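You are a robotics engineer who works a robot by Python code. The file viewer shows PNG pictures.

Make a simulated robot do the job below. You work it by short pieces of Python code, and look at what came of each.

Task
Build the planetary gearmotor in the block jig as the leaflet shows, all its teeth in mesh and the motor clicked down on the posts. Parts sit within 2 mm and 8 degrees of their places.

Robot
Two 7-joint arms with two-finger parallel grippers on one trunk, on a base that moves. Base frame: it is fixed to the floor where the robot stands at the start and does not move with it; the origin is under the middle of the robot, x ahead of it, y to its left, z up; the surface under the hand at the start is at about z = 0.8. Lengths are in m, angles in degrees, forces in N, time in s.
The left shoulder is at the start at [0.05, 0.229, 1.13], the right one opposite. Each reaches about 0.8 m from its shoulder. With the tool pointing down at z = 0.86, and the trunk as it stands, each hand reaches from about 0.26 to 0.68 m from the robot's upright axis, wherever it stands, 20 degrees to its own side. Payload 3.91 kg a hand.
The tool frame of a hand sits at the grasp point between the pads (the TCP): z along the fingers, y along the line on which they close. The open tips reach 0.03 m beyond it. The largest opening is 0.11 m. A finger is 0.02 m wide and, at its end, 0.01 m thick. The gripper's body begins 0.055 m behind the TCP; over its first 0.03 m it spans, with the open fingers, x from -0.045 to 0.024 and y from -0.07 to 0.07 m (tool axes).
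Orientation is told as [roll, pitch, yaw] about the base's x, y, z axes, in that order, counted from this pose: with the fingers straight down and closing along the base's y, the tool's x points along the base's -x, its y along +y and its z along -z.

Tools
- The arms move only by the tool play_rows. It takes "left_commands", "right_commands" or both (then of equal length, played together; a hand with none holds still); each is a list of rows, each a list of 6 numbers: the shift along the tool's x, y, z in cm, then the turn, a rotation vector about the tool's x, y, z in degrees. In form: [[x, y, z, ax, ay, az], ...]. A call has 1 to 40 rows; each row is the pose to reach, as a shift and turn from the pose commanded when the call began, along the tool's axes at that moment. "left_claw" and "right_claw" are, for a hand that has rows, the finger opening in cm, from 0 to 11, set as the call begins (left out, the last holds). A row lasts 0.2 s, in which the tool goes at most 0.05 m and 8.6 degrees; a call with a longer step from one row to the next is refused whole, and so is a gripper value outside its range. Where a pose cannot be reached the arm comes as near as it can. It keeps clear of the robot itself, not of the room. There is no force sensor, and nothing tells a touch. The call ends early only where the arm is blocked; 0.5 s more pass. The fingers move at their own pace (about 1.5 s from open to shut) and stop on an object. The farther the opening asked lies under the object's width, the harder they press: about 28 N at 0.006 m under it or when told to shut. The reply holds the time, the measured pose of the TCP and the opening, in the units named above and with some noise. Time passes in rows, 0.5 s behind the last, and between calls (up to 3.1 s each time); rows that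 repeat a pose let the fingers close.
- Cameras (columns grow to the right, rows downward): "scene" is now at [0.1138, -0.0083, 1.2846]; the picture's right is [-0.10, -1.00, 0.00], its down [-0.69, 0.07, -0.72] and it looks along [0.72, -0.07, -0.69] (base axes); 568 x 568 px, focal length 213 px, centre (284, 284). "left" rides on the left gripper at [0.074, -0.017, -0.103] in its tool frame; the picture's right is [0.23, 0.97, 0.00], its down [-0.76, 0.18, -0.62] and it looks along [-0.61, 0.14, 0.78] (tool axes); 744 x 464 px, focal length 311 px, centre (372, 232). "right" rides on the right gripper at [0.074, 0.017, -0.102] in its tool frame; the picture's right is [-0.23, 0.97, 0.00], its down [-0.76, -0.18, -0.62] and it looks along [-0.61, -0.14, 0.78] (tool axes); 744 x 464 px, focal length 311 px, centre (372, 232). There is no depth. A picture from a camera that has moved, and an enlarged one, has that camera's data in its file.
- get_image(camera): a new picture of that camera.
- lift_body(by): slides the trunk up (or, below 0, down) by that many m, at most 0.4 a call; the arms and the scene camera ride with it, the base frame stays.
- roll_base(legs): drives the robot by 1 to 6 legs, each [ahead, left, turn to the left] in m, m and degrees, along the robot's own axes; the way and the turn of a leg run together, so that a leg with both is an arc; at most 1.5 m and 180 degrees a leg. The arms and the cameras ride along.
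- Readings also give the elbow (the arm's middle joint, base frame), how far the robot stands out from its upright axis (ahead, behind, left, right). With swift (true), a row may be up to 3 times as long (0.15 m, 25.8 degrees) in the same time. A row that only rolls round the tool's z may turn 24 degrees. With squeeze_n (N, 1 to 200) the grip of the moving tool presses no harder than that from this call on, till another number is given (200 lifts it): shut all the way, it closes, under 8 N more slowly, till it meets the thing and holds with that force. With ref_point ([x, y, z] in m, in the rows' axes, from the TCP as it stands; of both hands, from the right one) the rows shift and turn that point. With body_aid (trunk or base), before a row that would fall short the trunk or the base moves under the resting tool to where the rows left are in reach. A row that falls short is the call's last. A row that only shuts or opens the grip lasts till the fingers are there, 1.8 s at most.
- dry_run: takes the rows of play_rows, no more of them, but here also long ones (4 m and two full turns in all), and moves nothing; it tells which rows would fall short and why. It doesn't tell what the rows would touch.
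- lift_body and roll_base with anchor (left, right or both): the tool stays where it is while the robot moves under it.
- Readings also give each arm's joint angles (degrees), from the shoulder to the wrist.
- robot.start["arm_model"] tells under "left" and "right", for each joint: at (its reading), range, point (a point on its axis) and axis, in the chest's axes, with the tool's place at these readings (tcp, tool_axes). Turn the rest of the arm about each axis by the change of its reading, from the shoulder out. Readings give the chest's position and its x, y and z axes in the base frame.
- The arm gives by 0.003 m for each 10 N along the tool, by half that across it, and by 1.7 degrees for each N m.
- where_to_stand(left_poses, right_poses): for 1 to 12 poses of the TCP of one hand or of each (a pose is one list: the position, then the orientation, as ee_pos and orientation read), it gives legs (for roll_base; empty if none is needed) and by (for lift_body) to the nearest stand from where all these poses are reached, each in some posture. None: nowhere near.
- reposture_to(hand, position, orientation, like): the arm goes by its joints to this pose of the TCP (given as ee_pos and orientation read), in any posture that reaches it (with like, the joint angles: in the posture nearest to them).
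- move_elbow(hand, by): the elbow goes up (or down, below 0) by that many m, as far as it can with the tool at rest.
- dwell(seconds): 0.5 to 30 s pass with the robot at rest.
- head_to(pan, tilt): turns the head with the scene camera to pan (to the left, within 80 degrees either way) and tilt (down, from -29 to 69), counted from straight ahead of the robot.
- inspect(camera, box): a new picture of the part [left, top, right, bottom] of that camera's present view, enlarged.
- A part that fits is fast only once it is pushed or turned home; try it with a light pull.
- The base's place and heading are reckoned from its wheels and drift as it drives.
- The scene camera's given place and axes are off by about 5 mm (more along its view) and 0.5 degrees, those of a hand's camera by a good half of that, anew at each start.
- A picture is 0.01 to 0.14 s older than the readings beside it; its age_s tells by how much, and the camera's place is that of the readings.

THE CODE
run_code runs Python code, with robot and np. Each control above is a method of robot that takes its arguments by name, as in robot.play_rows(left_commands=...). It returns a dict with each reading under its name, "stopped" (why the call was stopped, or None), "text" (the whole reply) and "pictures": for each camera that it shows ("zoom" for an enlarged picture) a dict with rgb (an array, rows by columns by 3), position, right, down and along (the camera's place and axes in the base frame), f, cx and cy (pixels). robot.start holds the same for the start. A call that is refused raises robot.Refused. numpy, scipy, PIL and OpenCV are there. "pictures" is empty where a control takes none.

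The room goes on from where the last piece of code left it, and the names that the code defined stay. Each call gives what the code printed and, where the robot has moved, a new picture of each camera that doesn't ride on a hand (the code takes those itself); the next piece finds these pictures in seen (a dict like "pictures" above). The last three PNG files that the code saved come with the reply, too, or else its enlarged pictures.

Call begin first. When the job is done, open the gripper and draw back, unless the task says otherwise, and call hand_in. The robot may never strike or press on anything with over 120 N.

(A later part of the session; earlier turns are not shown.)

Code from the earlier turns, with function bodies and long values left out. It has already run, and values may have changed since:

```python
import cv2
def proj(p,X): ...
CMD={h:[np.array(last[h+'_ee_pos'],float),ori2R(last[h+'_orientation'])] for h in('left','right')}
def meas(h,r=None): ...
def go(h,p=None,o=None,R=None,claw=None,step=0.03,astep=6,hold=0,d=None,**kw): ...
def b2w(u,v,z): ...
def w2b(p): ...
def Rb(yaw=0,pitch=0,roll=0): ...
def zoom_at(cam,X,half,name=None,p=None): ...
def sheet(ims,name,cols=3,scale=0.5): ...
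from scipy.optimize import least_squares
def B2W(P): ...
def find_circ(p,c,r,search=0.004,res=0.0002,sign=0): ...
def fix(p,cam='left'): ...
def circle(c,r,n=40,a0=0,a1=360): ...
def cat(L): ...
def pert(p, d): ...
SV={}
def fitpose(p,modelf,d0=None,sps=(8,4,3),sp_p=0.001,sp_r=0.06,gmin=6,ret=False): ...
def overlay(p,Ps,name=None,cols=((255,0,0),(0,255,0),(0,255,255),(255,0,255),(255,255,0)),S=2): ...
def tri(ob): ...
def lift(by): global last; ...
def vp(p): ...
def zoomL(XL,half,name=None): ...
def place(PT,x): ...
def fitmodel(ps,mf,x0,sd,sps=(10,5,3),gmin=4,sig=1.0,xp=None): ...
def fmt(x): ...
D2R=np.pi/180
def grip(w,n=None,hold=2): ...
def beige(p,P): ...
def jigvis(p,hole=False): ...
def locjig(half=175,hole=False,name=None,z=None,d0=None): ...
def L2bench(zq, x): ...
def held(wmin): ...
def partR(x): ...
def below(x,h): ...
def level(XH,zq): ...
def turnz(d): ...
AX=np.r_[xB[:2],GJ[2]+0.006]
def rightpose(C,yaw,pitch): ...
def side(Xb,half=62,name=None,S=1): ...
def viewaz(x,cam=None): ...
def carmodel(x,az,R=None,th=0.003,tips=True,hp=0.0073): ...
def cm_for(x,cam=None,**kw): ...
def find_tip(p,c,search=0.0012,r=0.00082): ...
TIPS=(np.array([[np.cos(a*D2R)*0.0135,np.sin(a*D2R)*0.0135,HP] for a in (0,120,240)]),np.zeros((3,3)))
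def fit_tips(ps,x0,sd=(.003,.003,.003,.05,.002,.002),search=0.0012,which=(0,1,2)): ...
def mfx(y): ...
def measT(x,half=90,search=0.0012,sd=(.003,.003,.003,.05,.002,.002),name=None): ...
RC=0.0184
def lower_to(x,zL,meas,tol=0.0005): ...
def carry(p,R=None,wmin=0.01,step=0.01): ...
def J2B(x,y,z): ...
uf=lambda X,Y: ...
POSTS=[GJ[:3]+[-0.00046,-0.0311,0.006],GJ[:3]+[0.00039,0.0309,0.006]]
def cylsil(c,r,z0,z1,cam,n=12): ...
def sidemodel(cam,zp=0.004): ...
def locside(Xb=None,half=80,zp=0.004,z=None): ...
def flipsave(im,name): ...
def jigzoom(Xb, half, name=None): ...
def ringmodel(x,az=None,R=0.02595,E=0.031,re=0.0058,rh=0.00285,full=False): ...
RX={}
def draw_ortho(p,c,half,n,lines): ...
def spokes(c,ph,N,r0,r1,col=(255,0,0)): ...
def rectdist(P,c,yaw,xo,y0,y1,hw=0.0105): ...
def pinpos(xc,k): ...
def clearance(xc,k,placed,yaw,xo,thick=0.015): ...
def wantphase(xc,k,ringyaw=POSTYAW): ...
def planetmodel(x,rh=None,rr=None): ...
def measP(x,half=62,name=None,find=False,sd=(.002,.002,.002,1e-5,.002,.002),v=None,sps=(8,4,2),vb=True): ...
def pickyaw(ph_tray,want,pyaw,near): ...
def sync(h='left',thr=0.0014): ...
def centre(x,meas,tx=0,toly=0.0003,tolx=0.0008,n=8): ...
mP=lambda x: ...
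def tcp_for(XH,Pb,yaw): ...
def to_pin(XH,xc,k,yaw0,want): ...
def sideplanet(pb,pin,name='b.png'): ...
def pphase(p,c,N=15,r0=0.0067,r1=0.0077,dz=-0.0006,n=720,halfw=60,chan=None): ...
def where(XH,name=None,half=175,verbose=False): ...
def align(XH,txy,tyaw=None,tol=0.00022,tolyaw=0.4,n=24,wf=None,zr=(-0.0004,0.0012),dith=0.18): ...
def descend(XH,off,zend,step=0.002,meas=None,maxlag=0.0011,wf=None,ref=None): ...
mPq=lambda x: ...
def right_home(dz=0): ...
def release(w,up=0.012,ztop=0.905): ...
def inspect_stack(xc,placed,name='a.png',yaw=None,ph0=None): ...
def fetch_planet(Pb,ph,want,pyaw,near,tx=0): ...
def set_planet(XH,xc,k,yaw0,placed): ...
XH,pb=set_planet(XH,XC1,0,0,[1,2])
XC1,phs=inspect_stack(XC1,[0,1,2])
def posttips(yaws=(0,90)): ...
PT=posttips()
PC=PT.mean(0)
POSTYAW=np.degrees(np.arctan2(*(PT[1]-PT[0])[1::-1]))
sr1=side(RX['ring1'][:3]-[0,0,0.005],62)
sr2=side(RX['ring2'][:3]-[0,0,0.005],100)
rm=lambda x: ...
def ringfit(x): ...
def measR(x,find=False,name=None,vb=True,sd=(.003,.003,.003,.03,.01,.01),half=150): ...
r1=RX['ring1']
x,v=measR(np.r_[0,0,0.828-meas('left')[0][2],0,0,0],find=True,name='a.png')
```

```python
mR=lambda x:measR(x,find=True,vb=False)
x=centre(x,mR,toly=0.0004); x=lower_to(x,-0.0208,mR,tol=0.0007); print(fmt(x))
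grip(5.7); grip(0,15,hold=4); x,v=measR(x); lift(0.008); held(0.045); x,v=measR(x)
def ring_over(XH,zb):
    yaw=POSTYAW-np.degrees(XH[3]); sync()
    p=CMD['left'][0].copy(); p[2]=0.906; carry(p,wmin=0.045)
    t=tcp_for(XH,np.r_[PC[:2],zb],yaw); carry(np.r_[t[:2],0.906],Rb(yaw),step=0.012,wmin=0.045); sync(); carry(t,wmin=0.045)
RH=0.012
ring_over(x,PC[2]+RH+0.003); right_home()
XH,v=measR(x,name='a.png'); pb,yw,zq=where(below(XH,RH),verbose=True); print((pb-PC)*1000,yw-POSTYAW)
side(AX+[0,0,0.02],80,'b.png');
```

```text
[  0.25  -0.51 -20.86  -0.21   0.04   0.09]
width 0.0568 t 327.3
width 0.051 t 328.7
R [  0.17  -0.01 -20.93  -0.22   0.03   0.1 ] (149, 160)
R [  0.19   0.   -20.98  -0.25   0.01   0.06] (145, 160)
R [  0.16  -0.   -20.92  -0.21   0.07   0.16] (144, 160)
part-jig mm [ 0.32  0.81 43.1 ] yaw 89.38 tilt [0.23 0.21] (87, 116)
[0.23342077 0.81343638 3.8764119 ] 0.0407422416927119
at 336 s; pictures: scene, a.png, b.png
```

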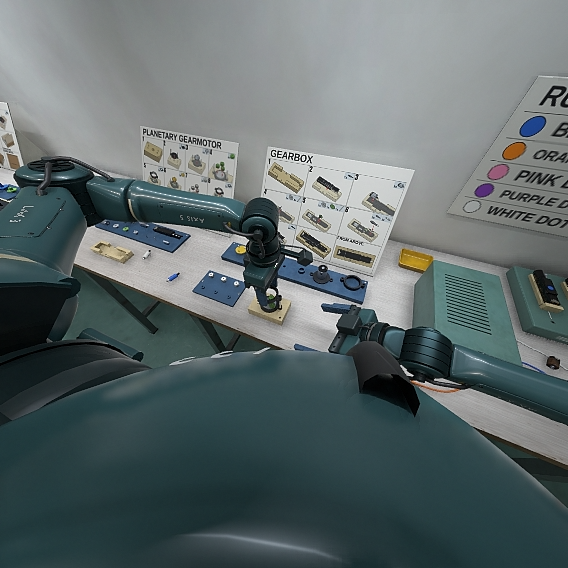

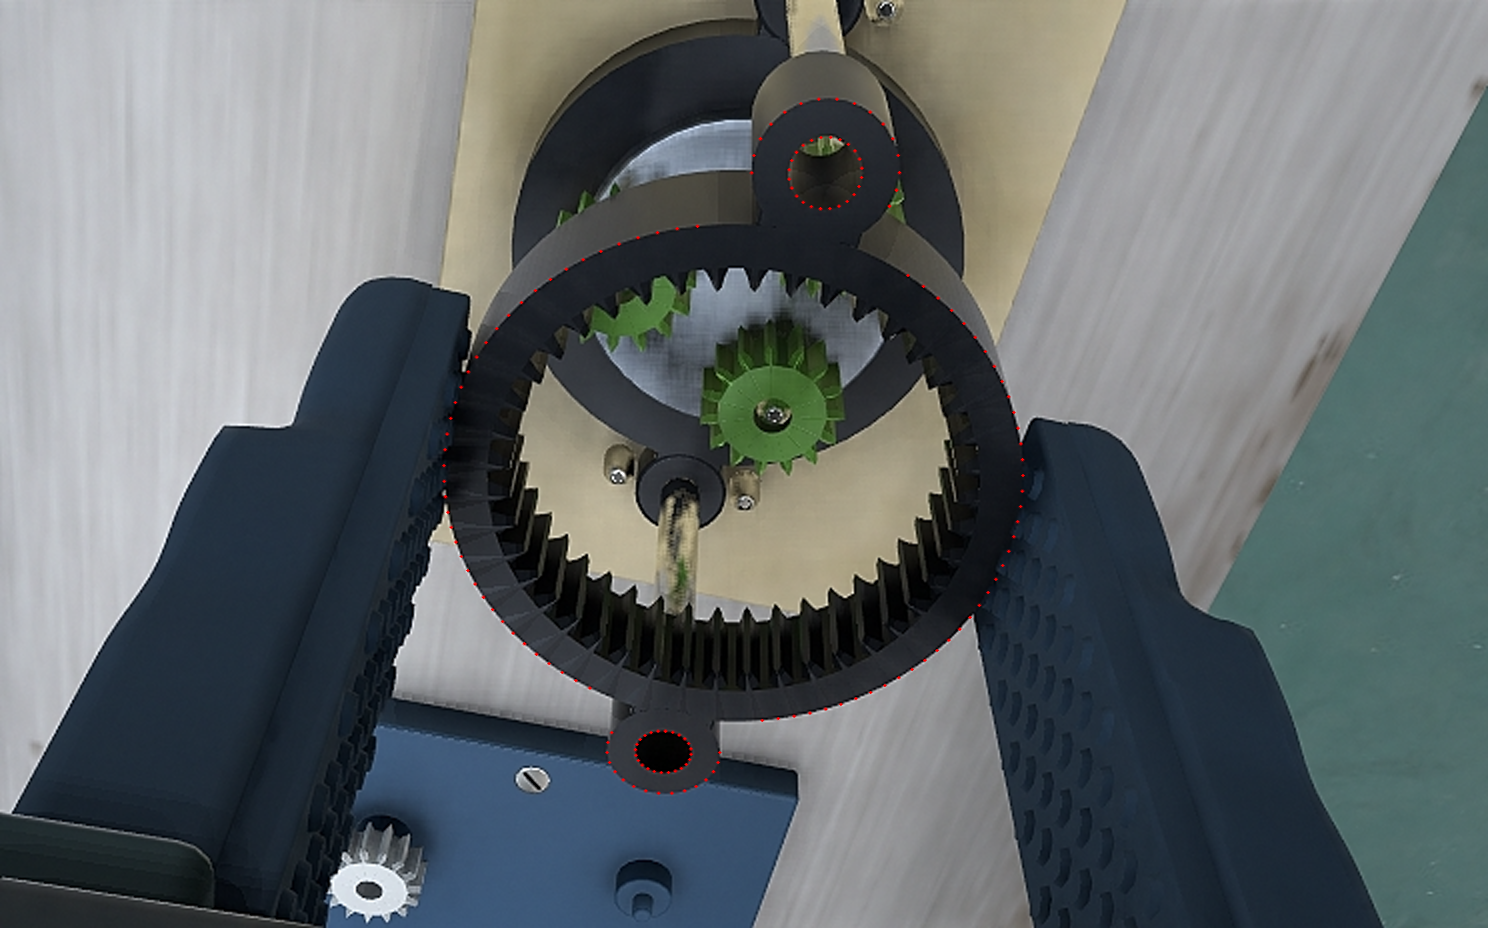

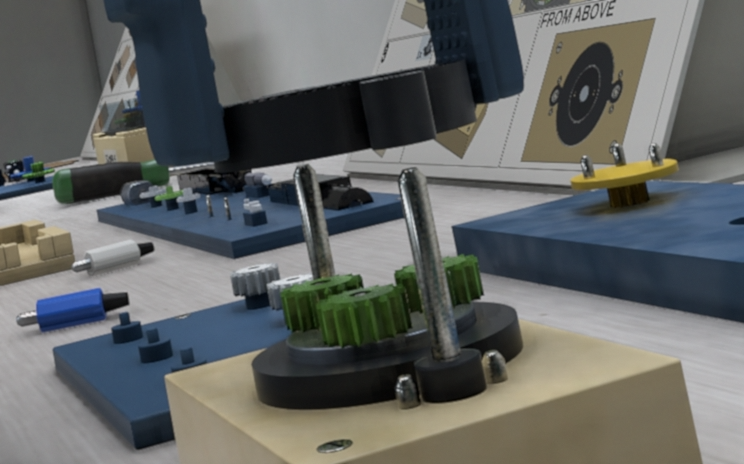

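```python
right_home(0.025); lift(-0.002)
pb,yw,zq=align(below(XH,RH),PC,POSTYAW,tolyaw=0.3)
mRq=lambda x:measR(x,vb=False)
XH,pb,yw,zq=descend(XH,RH,PC[2]-0.004,step=0.002,meas=mRq,ref=PC)
XH,pb,yw,zq=descend(XH,RH,AX[2]+0.0125,step=0.004,meas=mRq,ref=PC)
measR(XH,name='a.png'); side(AX+[0,0,0.015],70,'b.png');
```

```text
align [np.float64(0.98), np.float64(0.68), np.float64(0.54), np.float64(0.56), np.float64(0.56), np.float64(0.5), np.float64(0.7), np.float64(0.52), np.float64(0.7), np.float64(0.32), np.float64(0.44), np.float64(0.52), np.float64(0.89), np.float64(0.65), np.float64(0.88), np.float64(0.82), np.float64(0.71), np.float64(0.9), np.float64(0.76), np.float64(0.75), np.float64(0.31)] left [-0.29  0.1 ] yaw 89.42 z 35.83
  down [-0.51  0.2  33.61] 89.4 in hand [  0.18  -0.   -20.96  -0.2    0.08   0.13]
  down [-0.38  0.24 31.86] 89.3 in hand [  0.17  -0.01 -20.93  -0.21   0.06   0.14]
  down [-0.58  0.38 29.42] 89.4 in hand [  0.18   0.   -20.96  -0.23   0.04   0.11]
  down [-0.61  0.4  25.52] 89.4 in hand [  0.19   0.01 -20.98  -0.24   0.05   0.09]
  down [ 0.24 -0.03 21.32] 89.3 in hand [  0.21   0.01 -21.01  -0.24   0.06   0.09]
  down [-0.42  0.36 18.06] 89.4 in hand [  0.2   -0.   -21.    -0.24   0.09   0.12]
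  down [-0.41  0.38 13.44] 89.4 in hand [  0.21   0.01 -21.02  -0.26   0.08   0.07]
  down [-0.29  0.31 12.68] 89.3 in hand [  0.18  -0.01 -20.96  -0.24   0.1    0.16]
R [  0.17  -0.01 -20.94  -0.23   0.09   0.18] (126, 160)
at 352 s; pictures: scene, a.png, b.png
```

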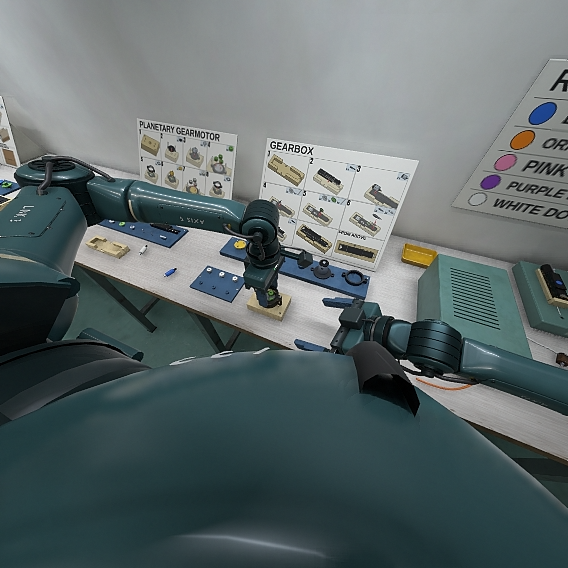

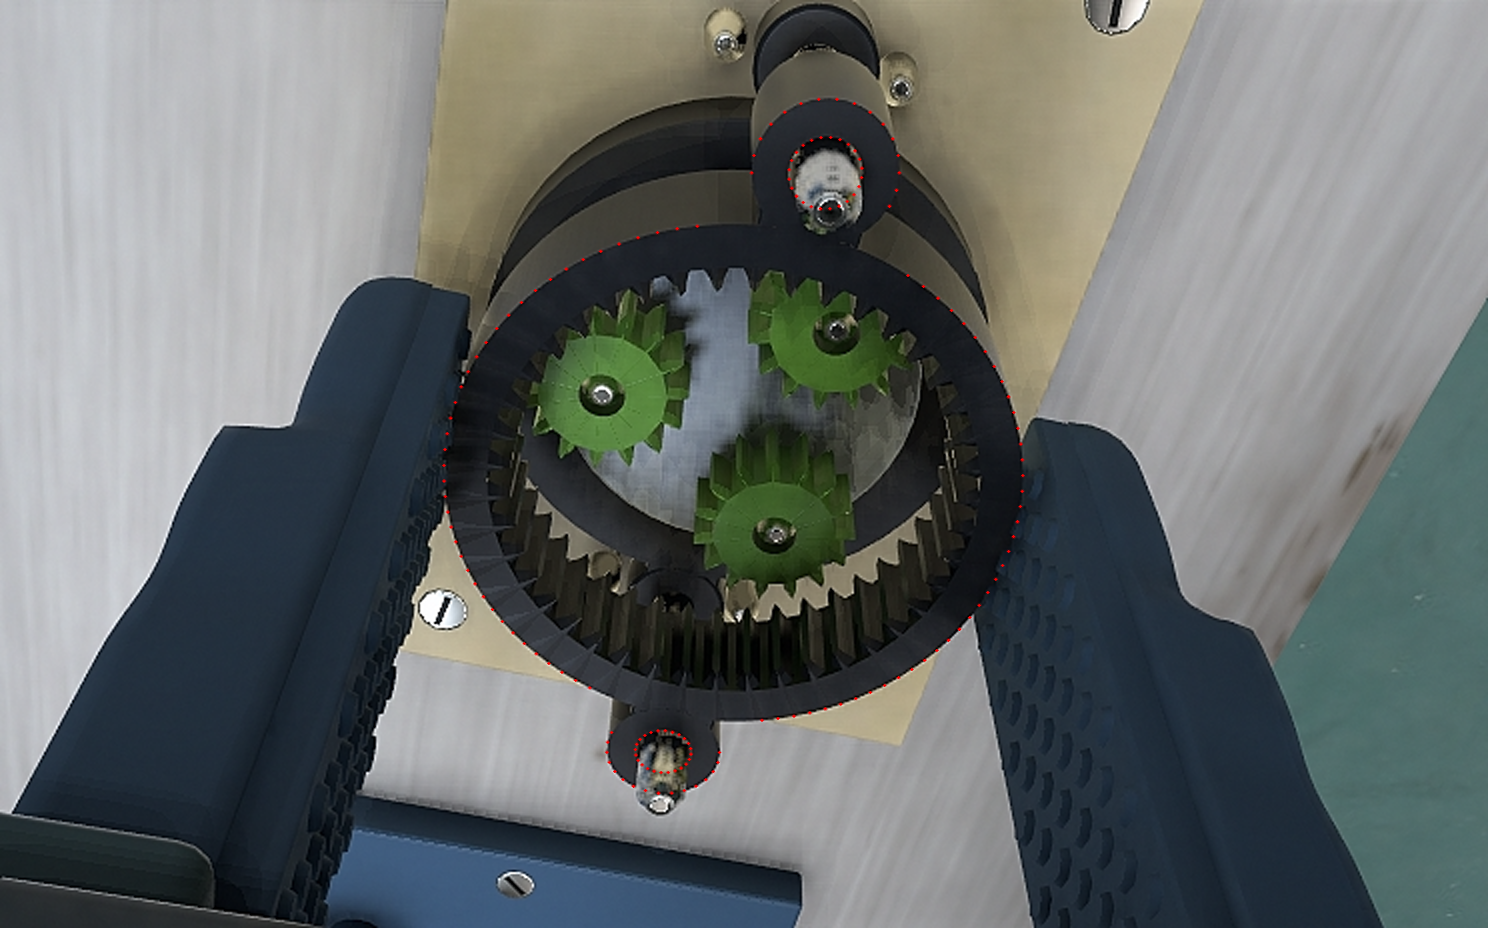

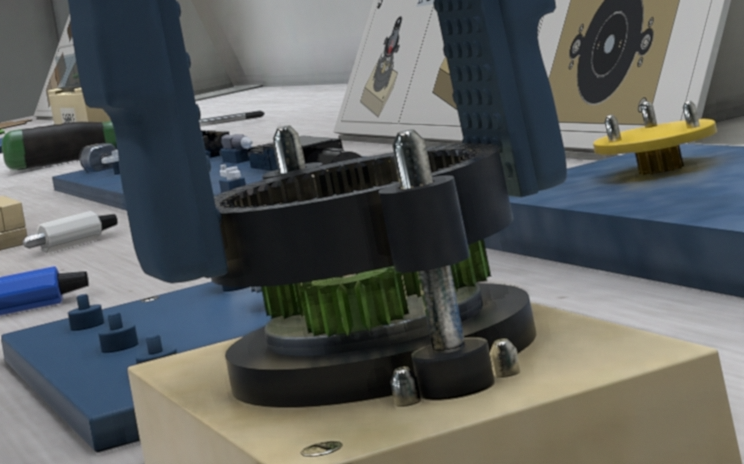

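```python
XH,pb,yw,zq=descend(XH,RH,AX[2]+0.0001,step=0.002,meas=mRq,ref=PC,maxlag=0.0014)
measR(XH,name='a.png'); side(AX+[0,0,0.01],70,'b.png');
```

```text
down [-0.36  0.44 10.23] 89.3 in hand [  0.22   0.   -21.02  -0.24   0.07   0.03]
  down [-0.48  0.36  8.44] 89.3 in hand [  0.21   0.01 -21.01  -0.24   0.07   0.06]
  down [-0.4   0.5   6.33] 89.4 in hand [  0.22   0.01 -21.02  -0.23   0.06   0.03]
  down [-0.39  0.6   4.09] 89.4 in hand [  0.23   0.01 -21.03  -0.22   0.07   0.04]
  down [-0.56  0.57  1.87] 89.3 in hand [  0.22   0.02 -21.03  -0.27   0.05   0.03]
  down [-0.38  0.64  0.2 ] 89.4 in hand [  0.21   0.02 -21.01  -0.22   0.06   0.05]
R [  0.21   0.02 -21.02  -0.23   0.05   0.04] (124, 160)
at 355 s; pictures: scene, a.png, b.png
```

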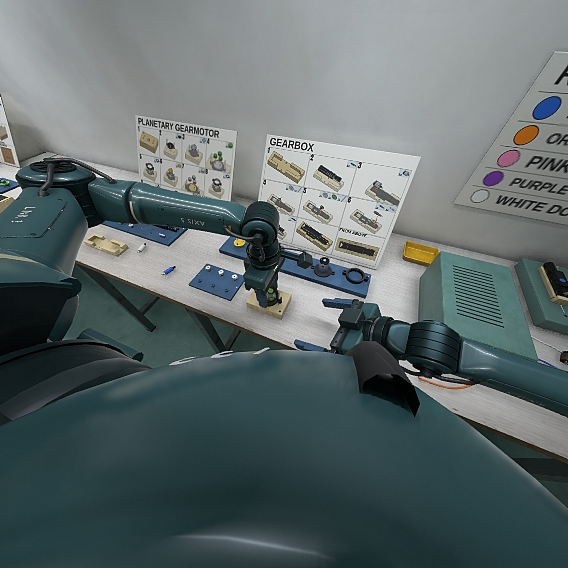

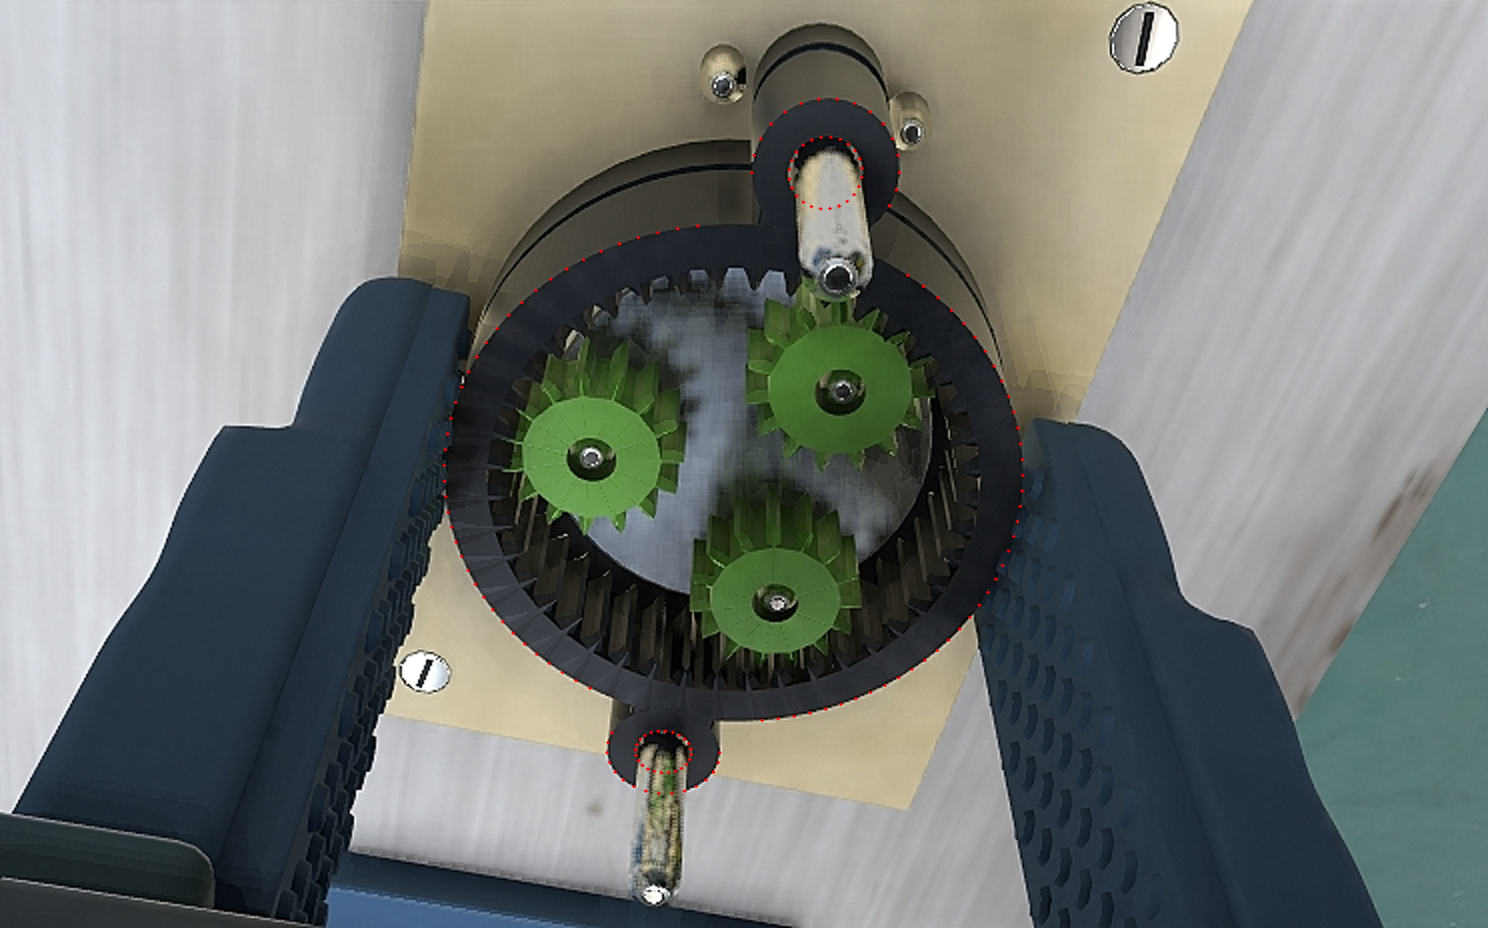

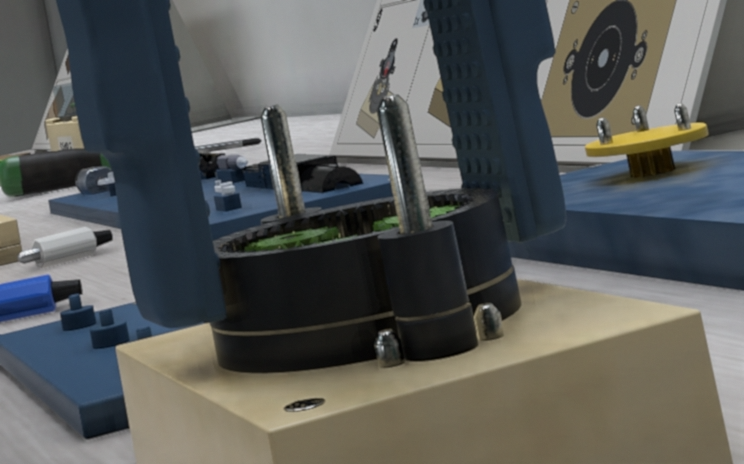

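```python
lift(-0.0015); XH,v=measR(XH); where(below(XH,RH),verbose=True); side(AX+[0,0,0.01],70,'b.png')
release(6.2,up=0.025); right_home()
XC1,phs=inspect_stack(XC1,[0,1,2],yaw=0)
PT=posttips(); PC=PT.mean(0); POSTYAW=np.degrees(np.arctan2(*(PT[1]-PT[0])[1::-1])); print((PC-AX)*1000,POSTYAW)
```

```text
R [  0.21   0.01 -21.02  -0.2    0.06   0.06] (126, 160)
part-jig mm [-0.22  0.48  5.77] yaw 89.39 tilt [-0.18 -0.  ] (92, 121)
width 0.0622 t 356.9
carrier [-0.41  0.09  2.76 -0.2  -0.03  0.  ] 0.3 (137, 150)
 planet 0 [-0.04  0.07  0.18] phase -1.0 want -1.8 (96, 96) 14.5
 planet 1 [ 0.33 -0.09  0.19] phase -2.8 want -1.8 (88, 96) 12.2
 planet 2 [0.3  0.05 0.21] phase -1.9 want -1.8 (89, 96) 10.7
post [ -0.54 -30.83  33.23] [array([-0.1, -0.1]), array([-0.1,  0.1])]
post [ 0.15 31.02 33.13] [array([-0.2, -0.3]), array([-0.2,  0.3])]
[-0.19491107  0.09668586 33.17721799] 89.36659310909998
at 367 s; pictures: scene, b.png, a.png
```

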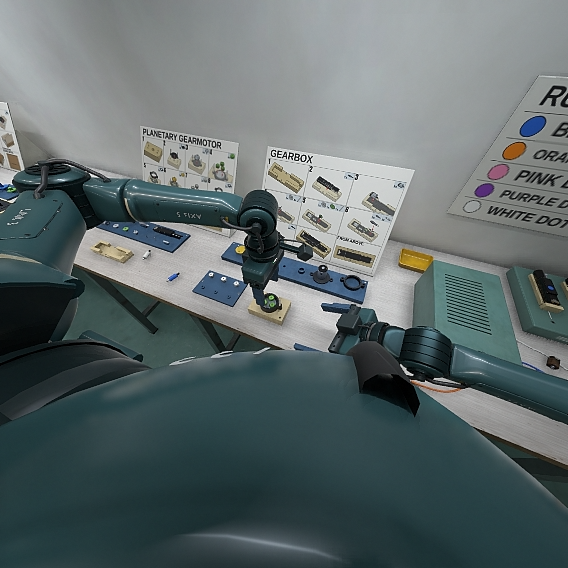

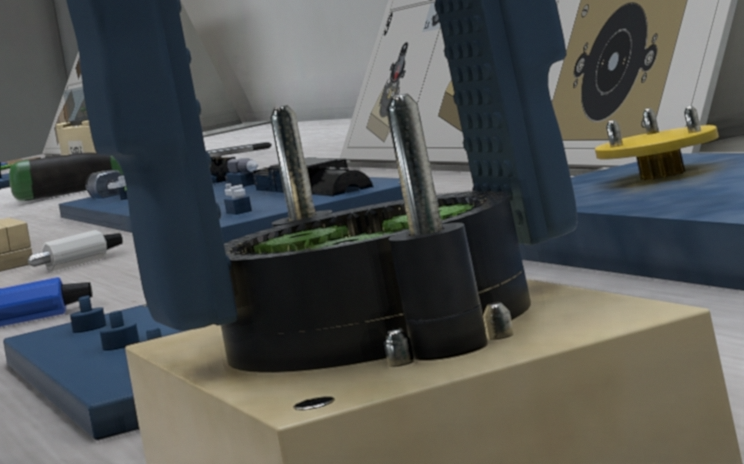

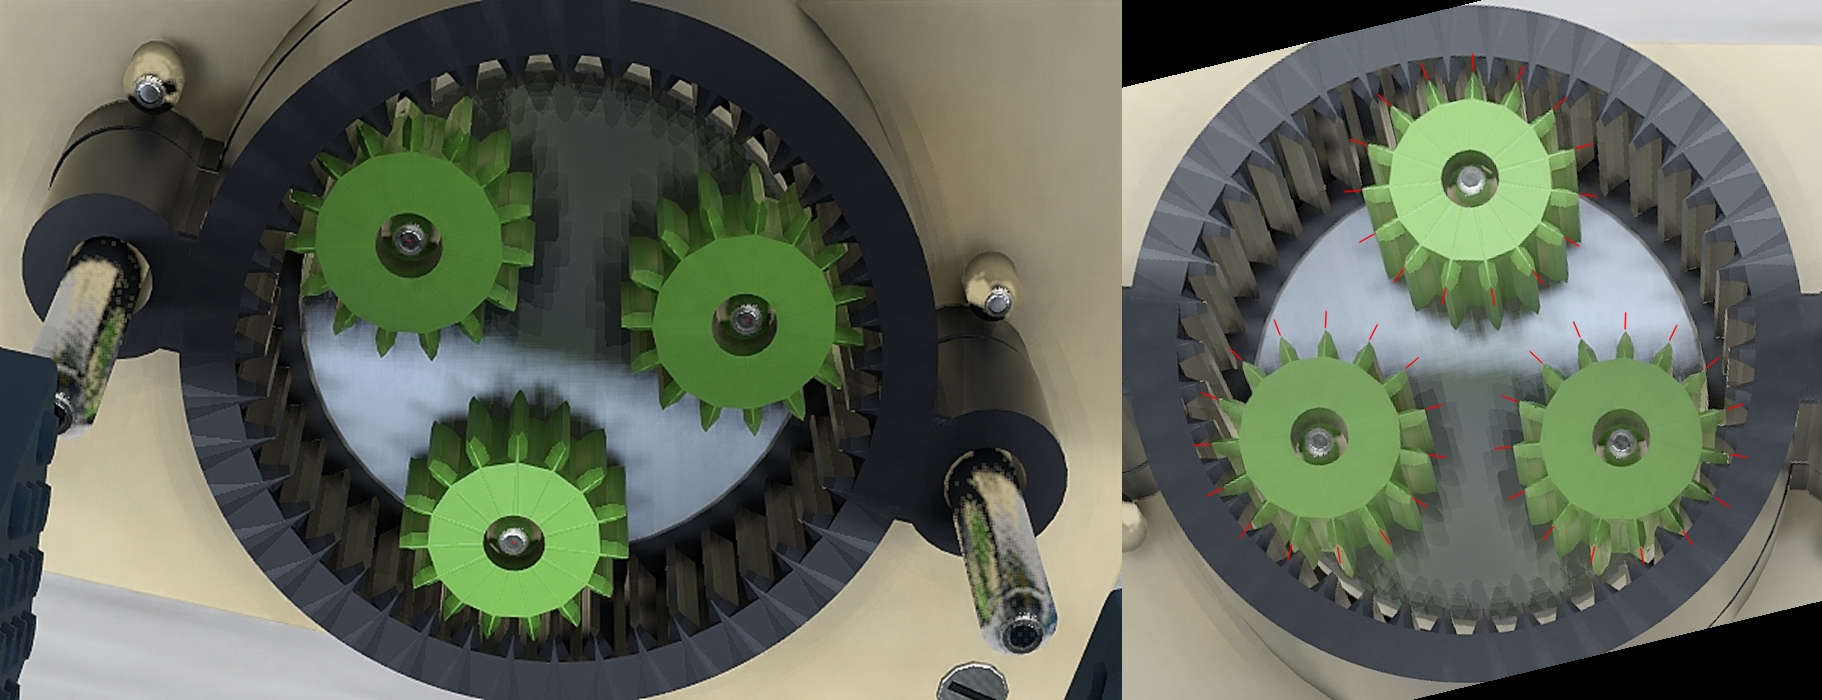

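```python
z=SV['yel'][0][1]; U=np.array([(346,53),(134,305),(449,369)],float)
best=None
for a0 in (180,60,-60):
    for order in ([0,1,2],[0,2,1]):
        s=least_squares(lambda y:(proj(z,place(TIPS,np.r_[y,0,0])[0])-U[order]).ravel(),[0.70,0.283,0.826,a0*D2R],x_scale=1e-3)
        if best is None or s.cost<best.cost: best=s
XY=np.r_[best.x,0,0]; XY[3]=(XY[3])%(120*D2R); print(fmt(XY),best.cost)
pyaw=np.degrees(XY[3])-30
sync(); go('left',p=b2w(XY[0]-0.001,XY[1]+0.0007,0.91),R=Rb(pyaw),claw=4.8,verbose=False); sync()
go('left',p=b2w(XY[0]-0.001,XY[1]+0.0007,0.872),hold=1)
zL=XY[2]-meas('left')[0][2]
v=vp(zoomL([0,0,zL],90)); c=find_circ(v,[0,0,zL],RC,0.005); x=np.r_[c,30*D2R,0,0]
x,v=measT(x,search=0.002); x,v=measT(x)
az=viewaz(x)
def mfx(y):
    x_=x.copy(); x_[2]-=y[2]; return carmodel(x_,az,y[0],y[1],tips=False)
y,q=fitmodel(v,mfx,[0.0184,0.003,0.0],[.001,.001,.001],sps=(3,2),gmin=2); print(y*1000,q)
overlay(v,[mfx(y)[0],place(TIPS,x)[0]],'a.png'); side(XY[:3],62,'b.png');
```

```text
[697.67 279.62 830.    61.22   0.     0.  ] 0.021816233280118287
left t 370.4 pos [0.744  0.0988 0.8705] ori [-0.1, 0.2, 17.1] w 0.0485 err mm [-0.5  0.5 -1.5] deg [-0.15  0.16  0.28]
T [ -0.15  -3.43 -45.61  29.14   0.01  -0.03] 0.5
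T [ -0.06  -3.45 -45.86  29.19   0.01  -0.04] 0.2
[18.58720657  3.06724609 -0.41203029] (78, 80)
at 370 s; pictures: scene, a.png, b.png
```

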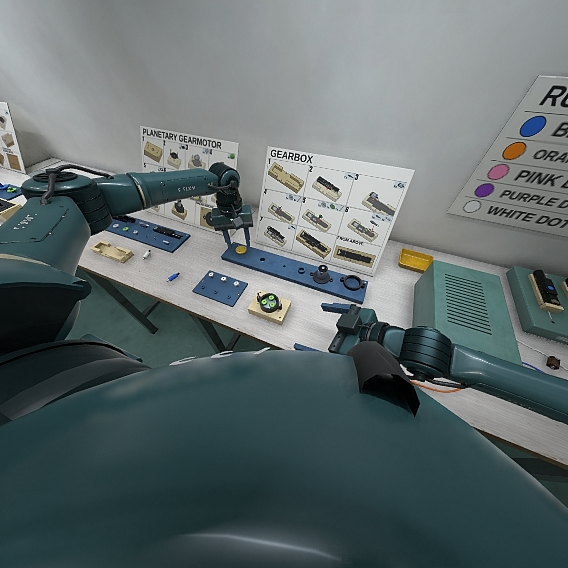

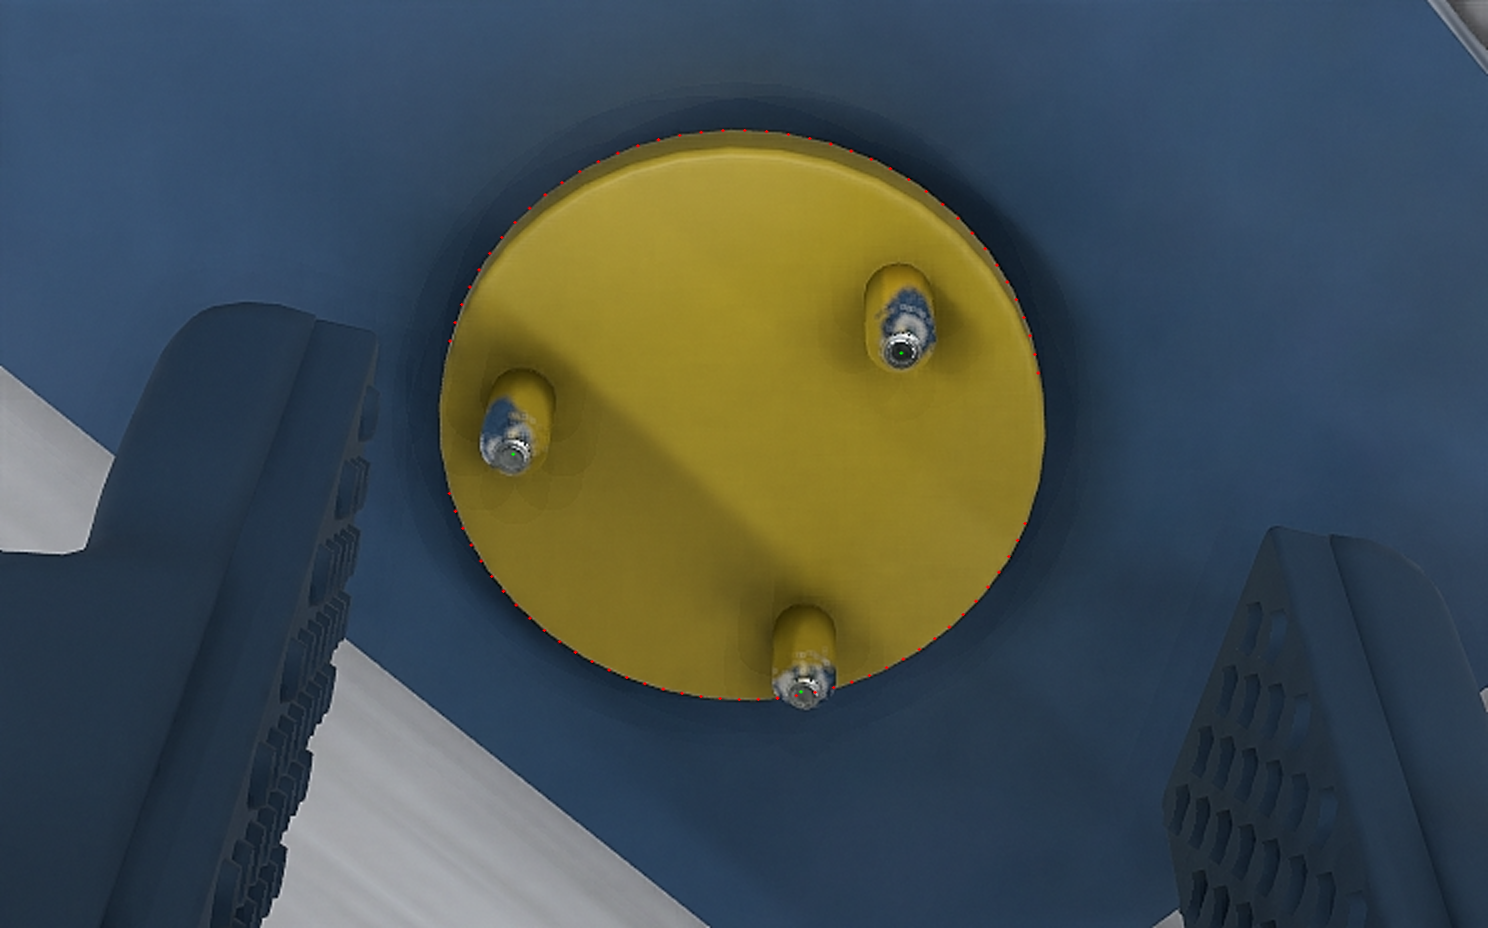

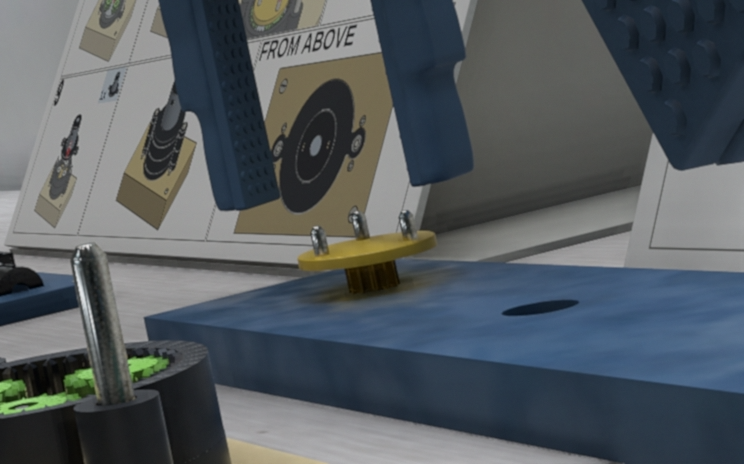

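```python
def measY(x,find=False,name=None,vb=True,half=100,sd=(.003,.003,.003,1e-5,.004,.004)):
    v=vp(zoomL(np.array(x[:3])+[0,0,0.002],half)); x=np.array(x,float)
    if find: x[:3]=find_circ(v,x[:3]-[0,0,0.0015],RC+0.0003,0.004)+[0,0,0.0015]
    x,q=fitmodel(v,cm_for(x,tips=False),x,sd,sps=(14,6,3) if find else (4,3))
    xt,e=fit_tips(v,x,sd=(1e-5,1e-5,1e-5,.05,1e-5,1e-5),search=0.0008); x[3]=xt[3]
    if vb: print('Y',fmt(x),q,e)
    if name: overlay(v,[cm_for(x,tips=False)(x)[0],place(TIPS,x)[0]],name)
    return x,v
x,v=measY(x+[-0.0006,0,0.0012,0,0,0])
mY=lambda x:measY(x,find=True)
x=centre(x,mY,toly=0.0003); x=lower_to(x,-0.0252,mY,tol=0.0006)
if abs(x[1])>0.0005: x=centre(x,mY,toly=0.0004)
grip(4.0); grip(0,12,hold=4); x,v=measY(x); lift(0.012); held(0.03); x,v=measY(x,name='a.png')
```

```text
Y [ -0.8   -3.51 -44.01  29.26   0.07  -0.1 ] (79, 80) 2.3
Y [  0.08   0.48 -44.01  29.21   0.13  -0.14] (78, 80) 2.1
Y [  0.05   0.41 -45.04  29.24   0.16  -0.16] (78, 80) 1.8
Y [  0.04   0.45 -45.15  29.53   0.19  -0.18] (77, 80) 1.4
Y [  0.01   0.41 -45.17  29.4    0.2   -0.19] (78, 80) 1.5
Y [  0.     0.4  -45.15  29.35   0.2   -0.18] (77, 80) 1.7
Y [  0.02   0.39 -45.14  29.19   0.2   -0.19] (78, 80) 1.9
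Y [  0.03   0.44 -44.3   29.27   0.22  -0.19] (77, 80) 1.7
Y [ -0.24  -0.46 -44.13  30.05   0.21  -0.18] (77, 80) 1.0
Y [  0.16  -0.87 -25.82  29.28   0.23  -0.21] (77, 80) 2.2
Y [  0.17  -0.87 -24.35  29.45   0.25  -0.25] (77, 80) 1.8
Y [  0.21  -0.8  -25.36  29.3    0.26  -0.25] (77, 80) 2.5
Y [  0.42   0.2  -25.42  29.22   0.26  -0.25] (78, 80) 2.7
width 0.0405 t 377.2
width 0.0356 t 378.8
Y [  0.42  -0.07 -25.08  29.79   0.4   -0.24] (73, 80) 2.3
Y [  0.46  -0.06 -25.15  29.72   0.45  -0.3 ] (71, 80) 2.2
at 380 s; pictures: scene, a.png
```

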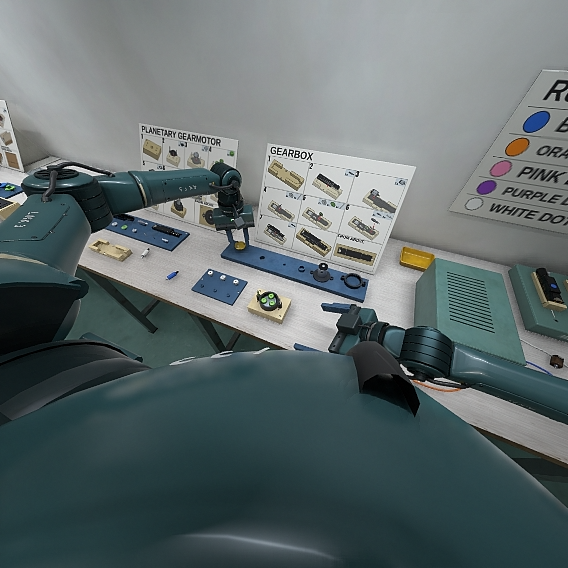

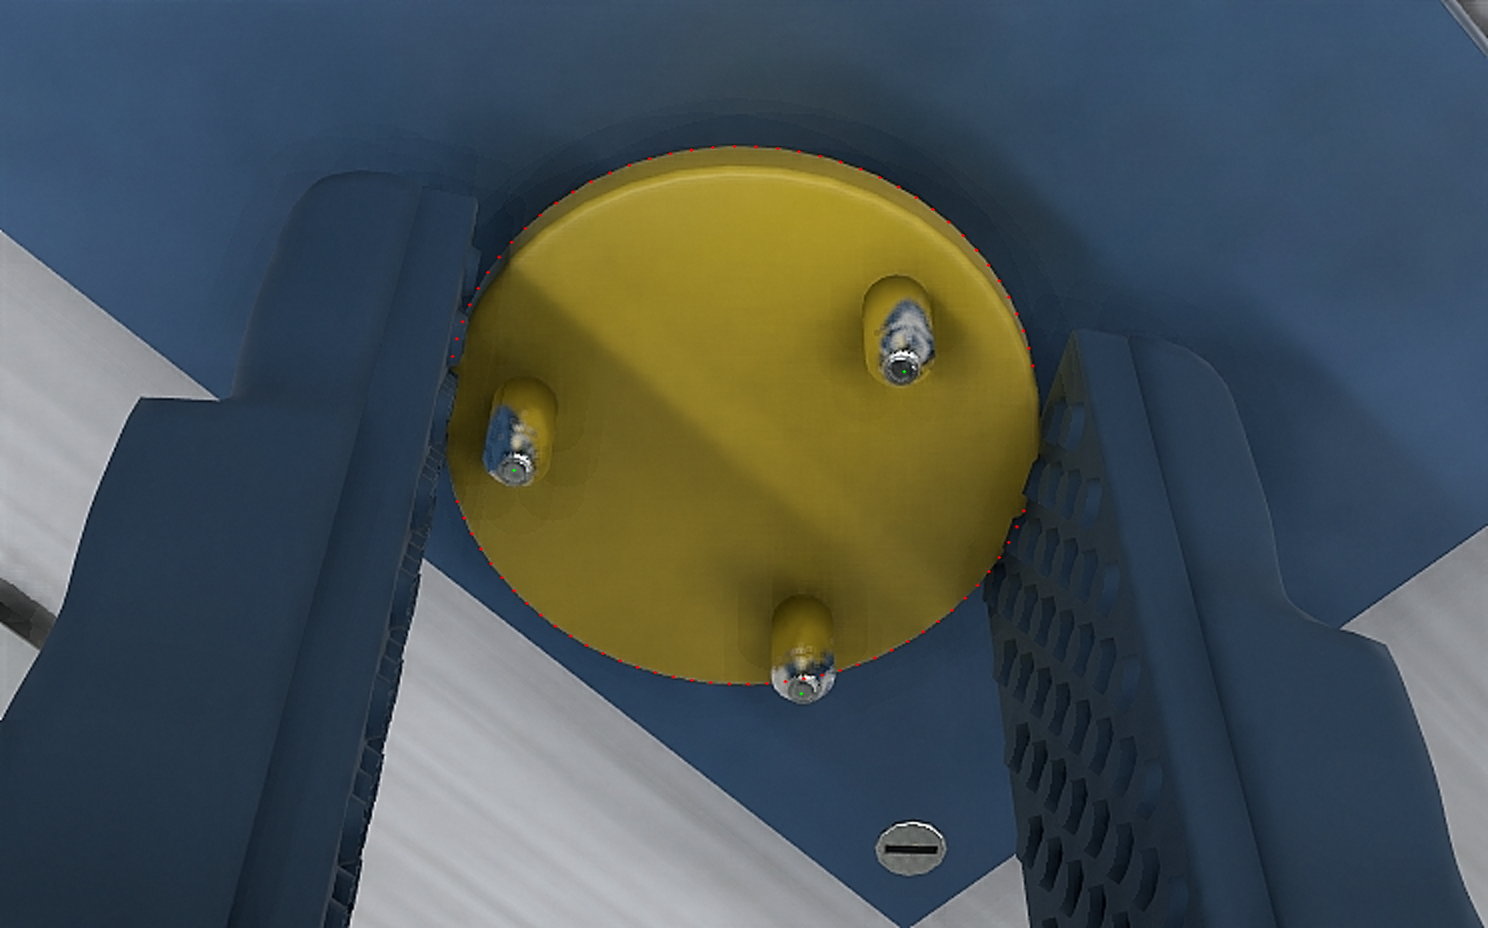

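```python
XH=x.copy(); sync()
p=CMD['left'][0].copy(); p[2]=0.94; carry(p,wmin=0.03)
carry(b2w(AX[0],AX[1],0.94),Rb(90),wmin=0.03,step=0.012); right_home()
XH,v=measY(XH); pb,yw,zq=where(XH,verbose=True)
def locside2(zp=0.026):
    z=side(AX+[0,0,0.005],80); best=None
    for du in (-0.0012,0,0.0012):
        for dz in (-0.001,0,0.001):
            d,q=fitpose(z,sidemodel(z,zp),d0=np.r_[b2w(du,0,dz),0,0,0],sps=(6,3),sp_p=0.0012,sp_r=0.08,gmin=3)
            if best is None or q[0]>best[1][0]: best=(d,q)
    return pert(z,best[0]),best[0],best[1]
sq,d,q=locside2(); print(d[:3]*1000,q)
zs=pert(side(pb-[0,0,0.005],50),d)
flipsave(overlay(zs,[B2W(cat([circle(pb,RC,40),circle(pb-[0,0,0.003],RC,40),circle(pb-[0,0,0.012],0.007,24)])[0])]),'a.png')
```

```text
Y [  0.51  -0.05 -25.27  30.03   0.5   -0.32] (69, 80) 1.0
part-jig mm [-0.85  2.52 89.97] yaw 119.86 tilt [ 0.52 -0.11] (111, 115)
[-0.70506673 -0.23369175  0.682688  ] (63, 202)
at 386 s; pictures: scene, a.png
```

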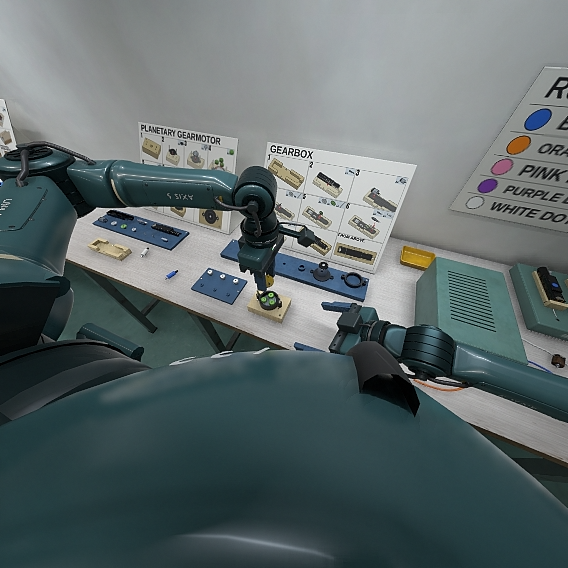

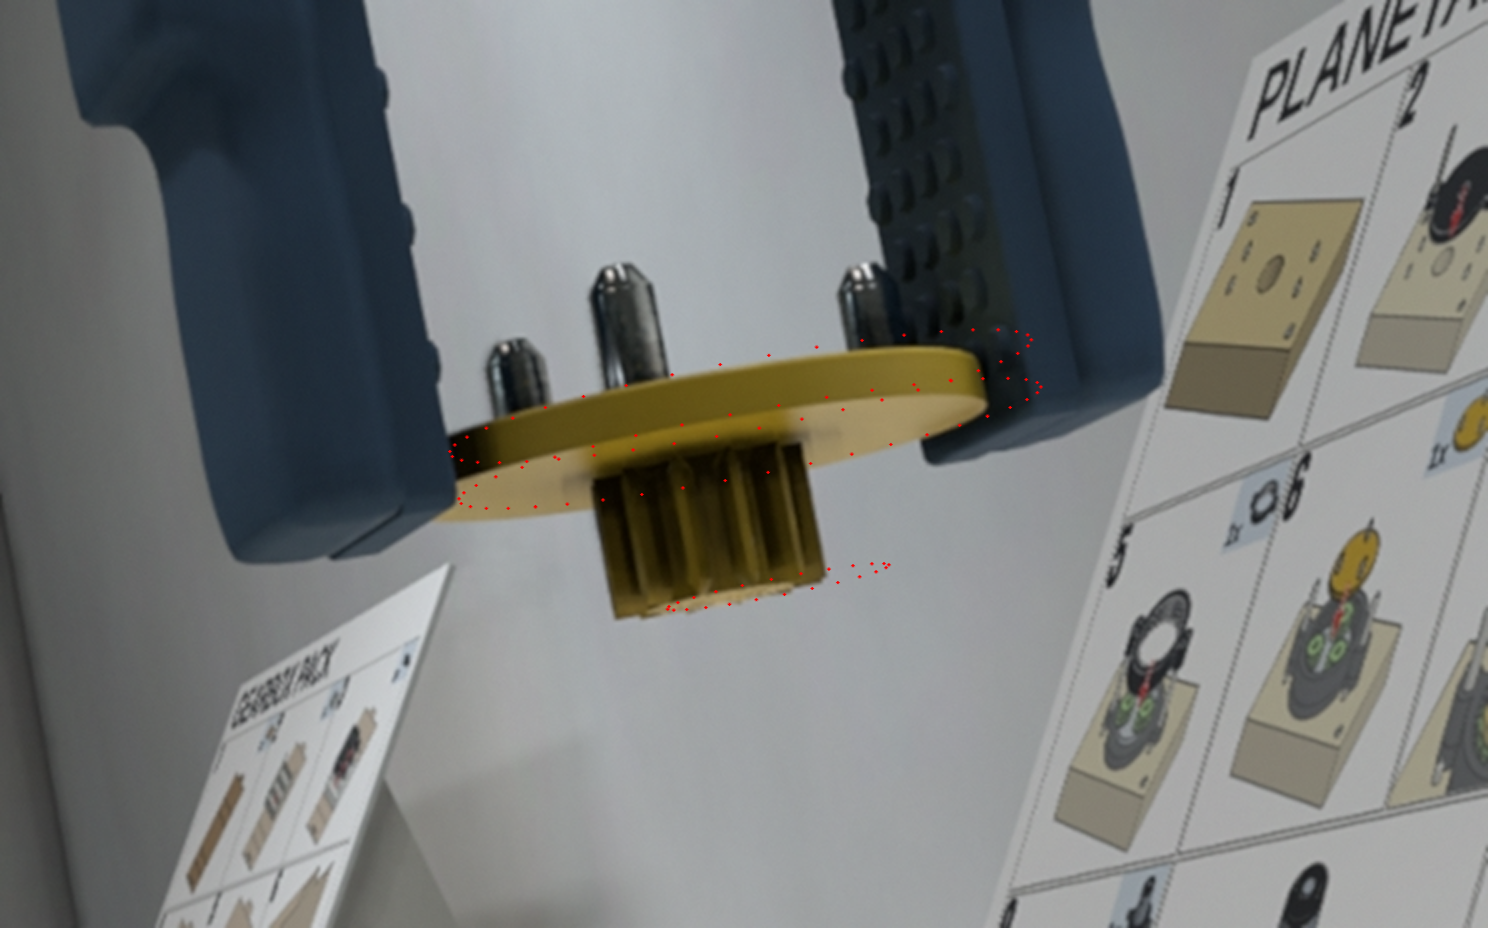

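```python
def locside2(zp=0.026,z=None):
    z=z or side(AX+[0,0,0.005],85); P,T=sidemodel(z,zp); a=proj(z,P); t=proj(z,P+T*1e-4)-a; t/=np.linalg.norm(t,axis=1)[:,None]; n=np.stack([t[:,1],-t[:,0]],1)
    im=cv2.GaussianBlur(np.asarray(z['rgb'],np.float32),(0,0),1.5); gx=cv2.Sobel(im,cv2.CV_32F,1,0); gy=cv2.Sobel(im,cv2.CV_32F,0,1)
    best=(-1,0,0)
    for dx in range(-36,37,1):
        for dy in range(-30,31,1):
            X=np.round(a[:,0]+dx-0.5).astype(int).clip(0,743); Y=np.round(a[:,1]+dy-0.5).astype(int).clip(0,463)
            s_=np.sqrt(np.linalg.norm(gx[Y,X]*n[:,:1]+gy[Y,X]*n[:,1:],axis=1)).sum()
            if s_>best[0]: best=(s_,dx,dy)
    dist=np.linalg.norm(B2W(AX)-z['position']); d0=-(np.array(z['right'])*best[1]+np.array(z['down'])*best[2])*dist/z['f']
    z=pert(z,np.r_[d0,0,0,0]); d,q=fitpose(z,sidemodel(z,zp),sps=(5,3),sp_p=0.002,sp_r=0.08,gmin=3)
    d[:3]+=d0; return d,q
def sideview(Xb,half=62,zp=0.026):
    d,q=locside2(zp); print('side loc',(w2b(d[:3])*1000).round(1),q); return pert(side(Xb,half),d)
SUNC=np.r_[XC1[:2]+[0.0002,0],AX[2]+0.011]
sig=np.mean([np.degrees(XC1[3])-1.25*(p_-np.degrees(XC1[3])) for p_ in phs.values()]); print(sig)
yaw=120+sig-np.degrees(XH[3]); sync()
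carry(tcp_for(XH,SUNC+[0,0,0.012+0.0035],yaw),Rb(yaw),wmin=0.03); right_home()
XH,v=measY(XH); pb,yw,zq=where(XH,verbose=True)
zs=sideview(pb-[0,0,0.005],55)
def yover(zs,pb,name): flipsave(overlay(zs,[B2W(cat([circle(pb,RC,40),circle(pb-[0,0,0.003],RC,20,160,340),circle(pb-[0,0,0.012],0.007,24)])[0]),B2W(PT)]),name)
yover(zs,pb,'a.png')
```

```text
1.9498311995478648
Y [  0.47  -0.06 -25.19  30.18   0.49  -0.26] (68, 80) 0.8
part-jig mm [ 0.76  2.31 33.59] yaw 122.07 tilt [ 0.52 -0.3 ] (88, 109)
side loc [ 3.4 -0.9  0.8] (136, 202)
at 388 s; pictures: scene, a.png
```

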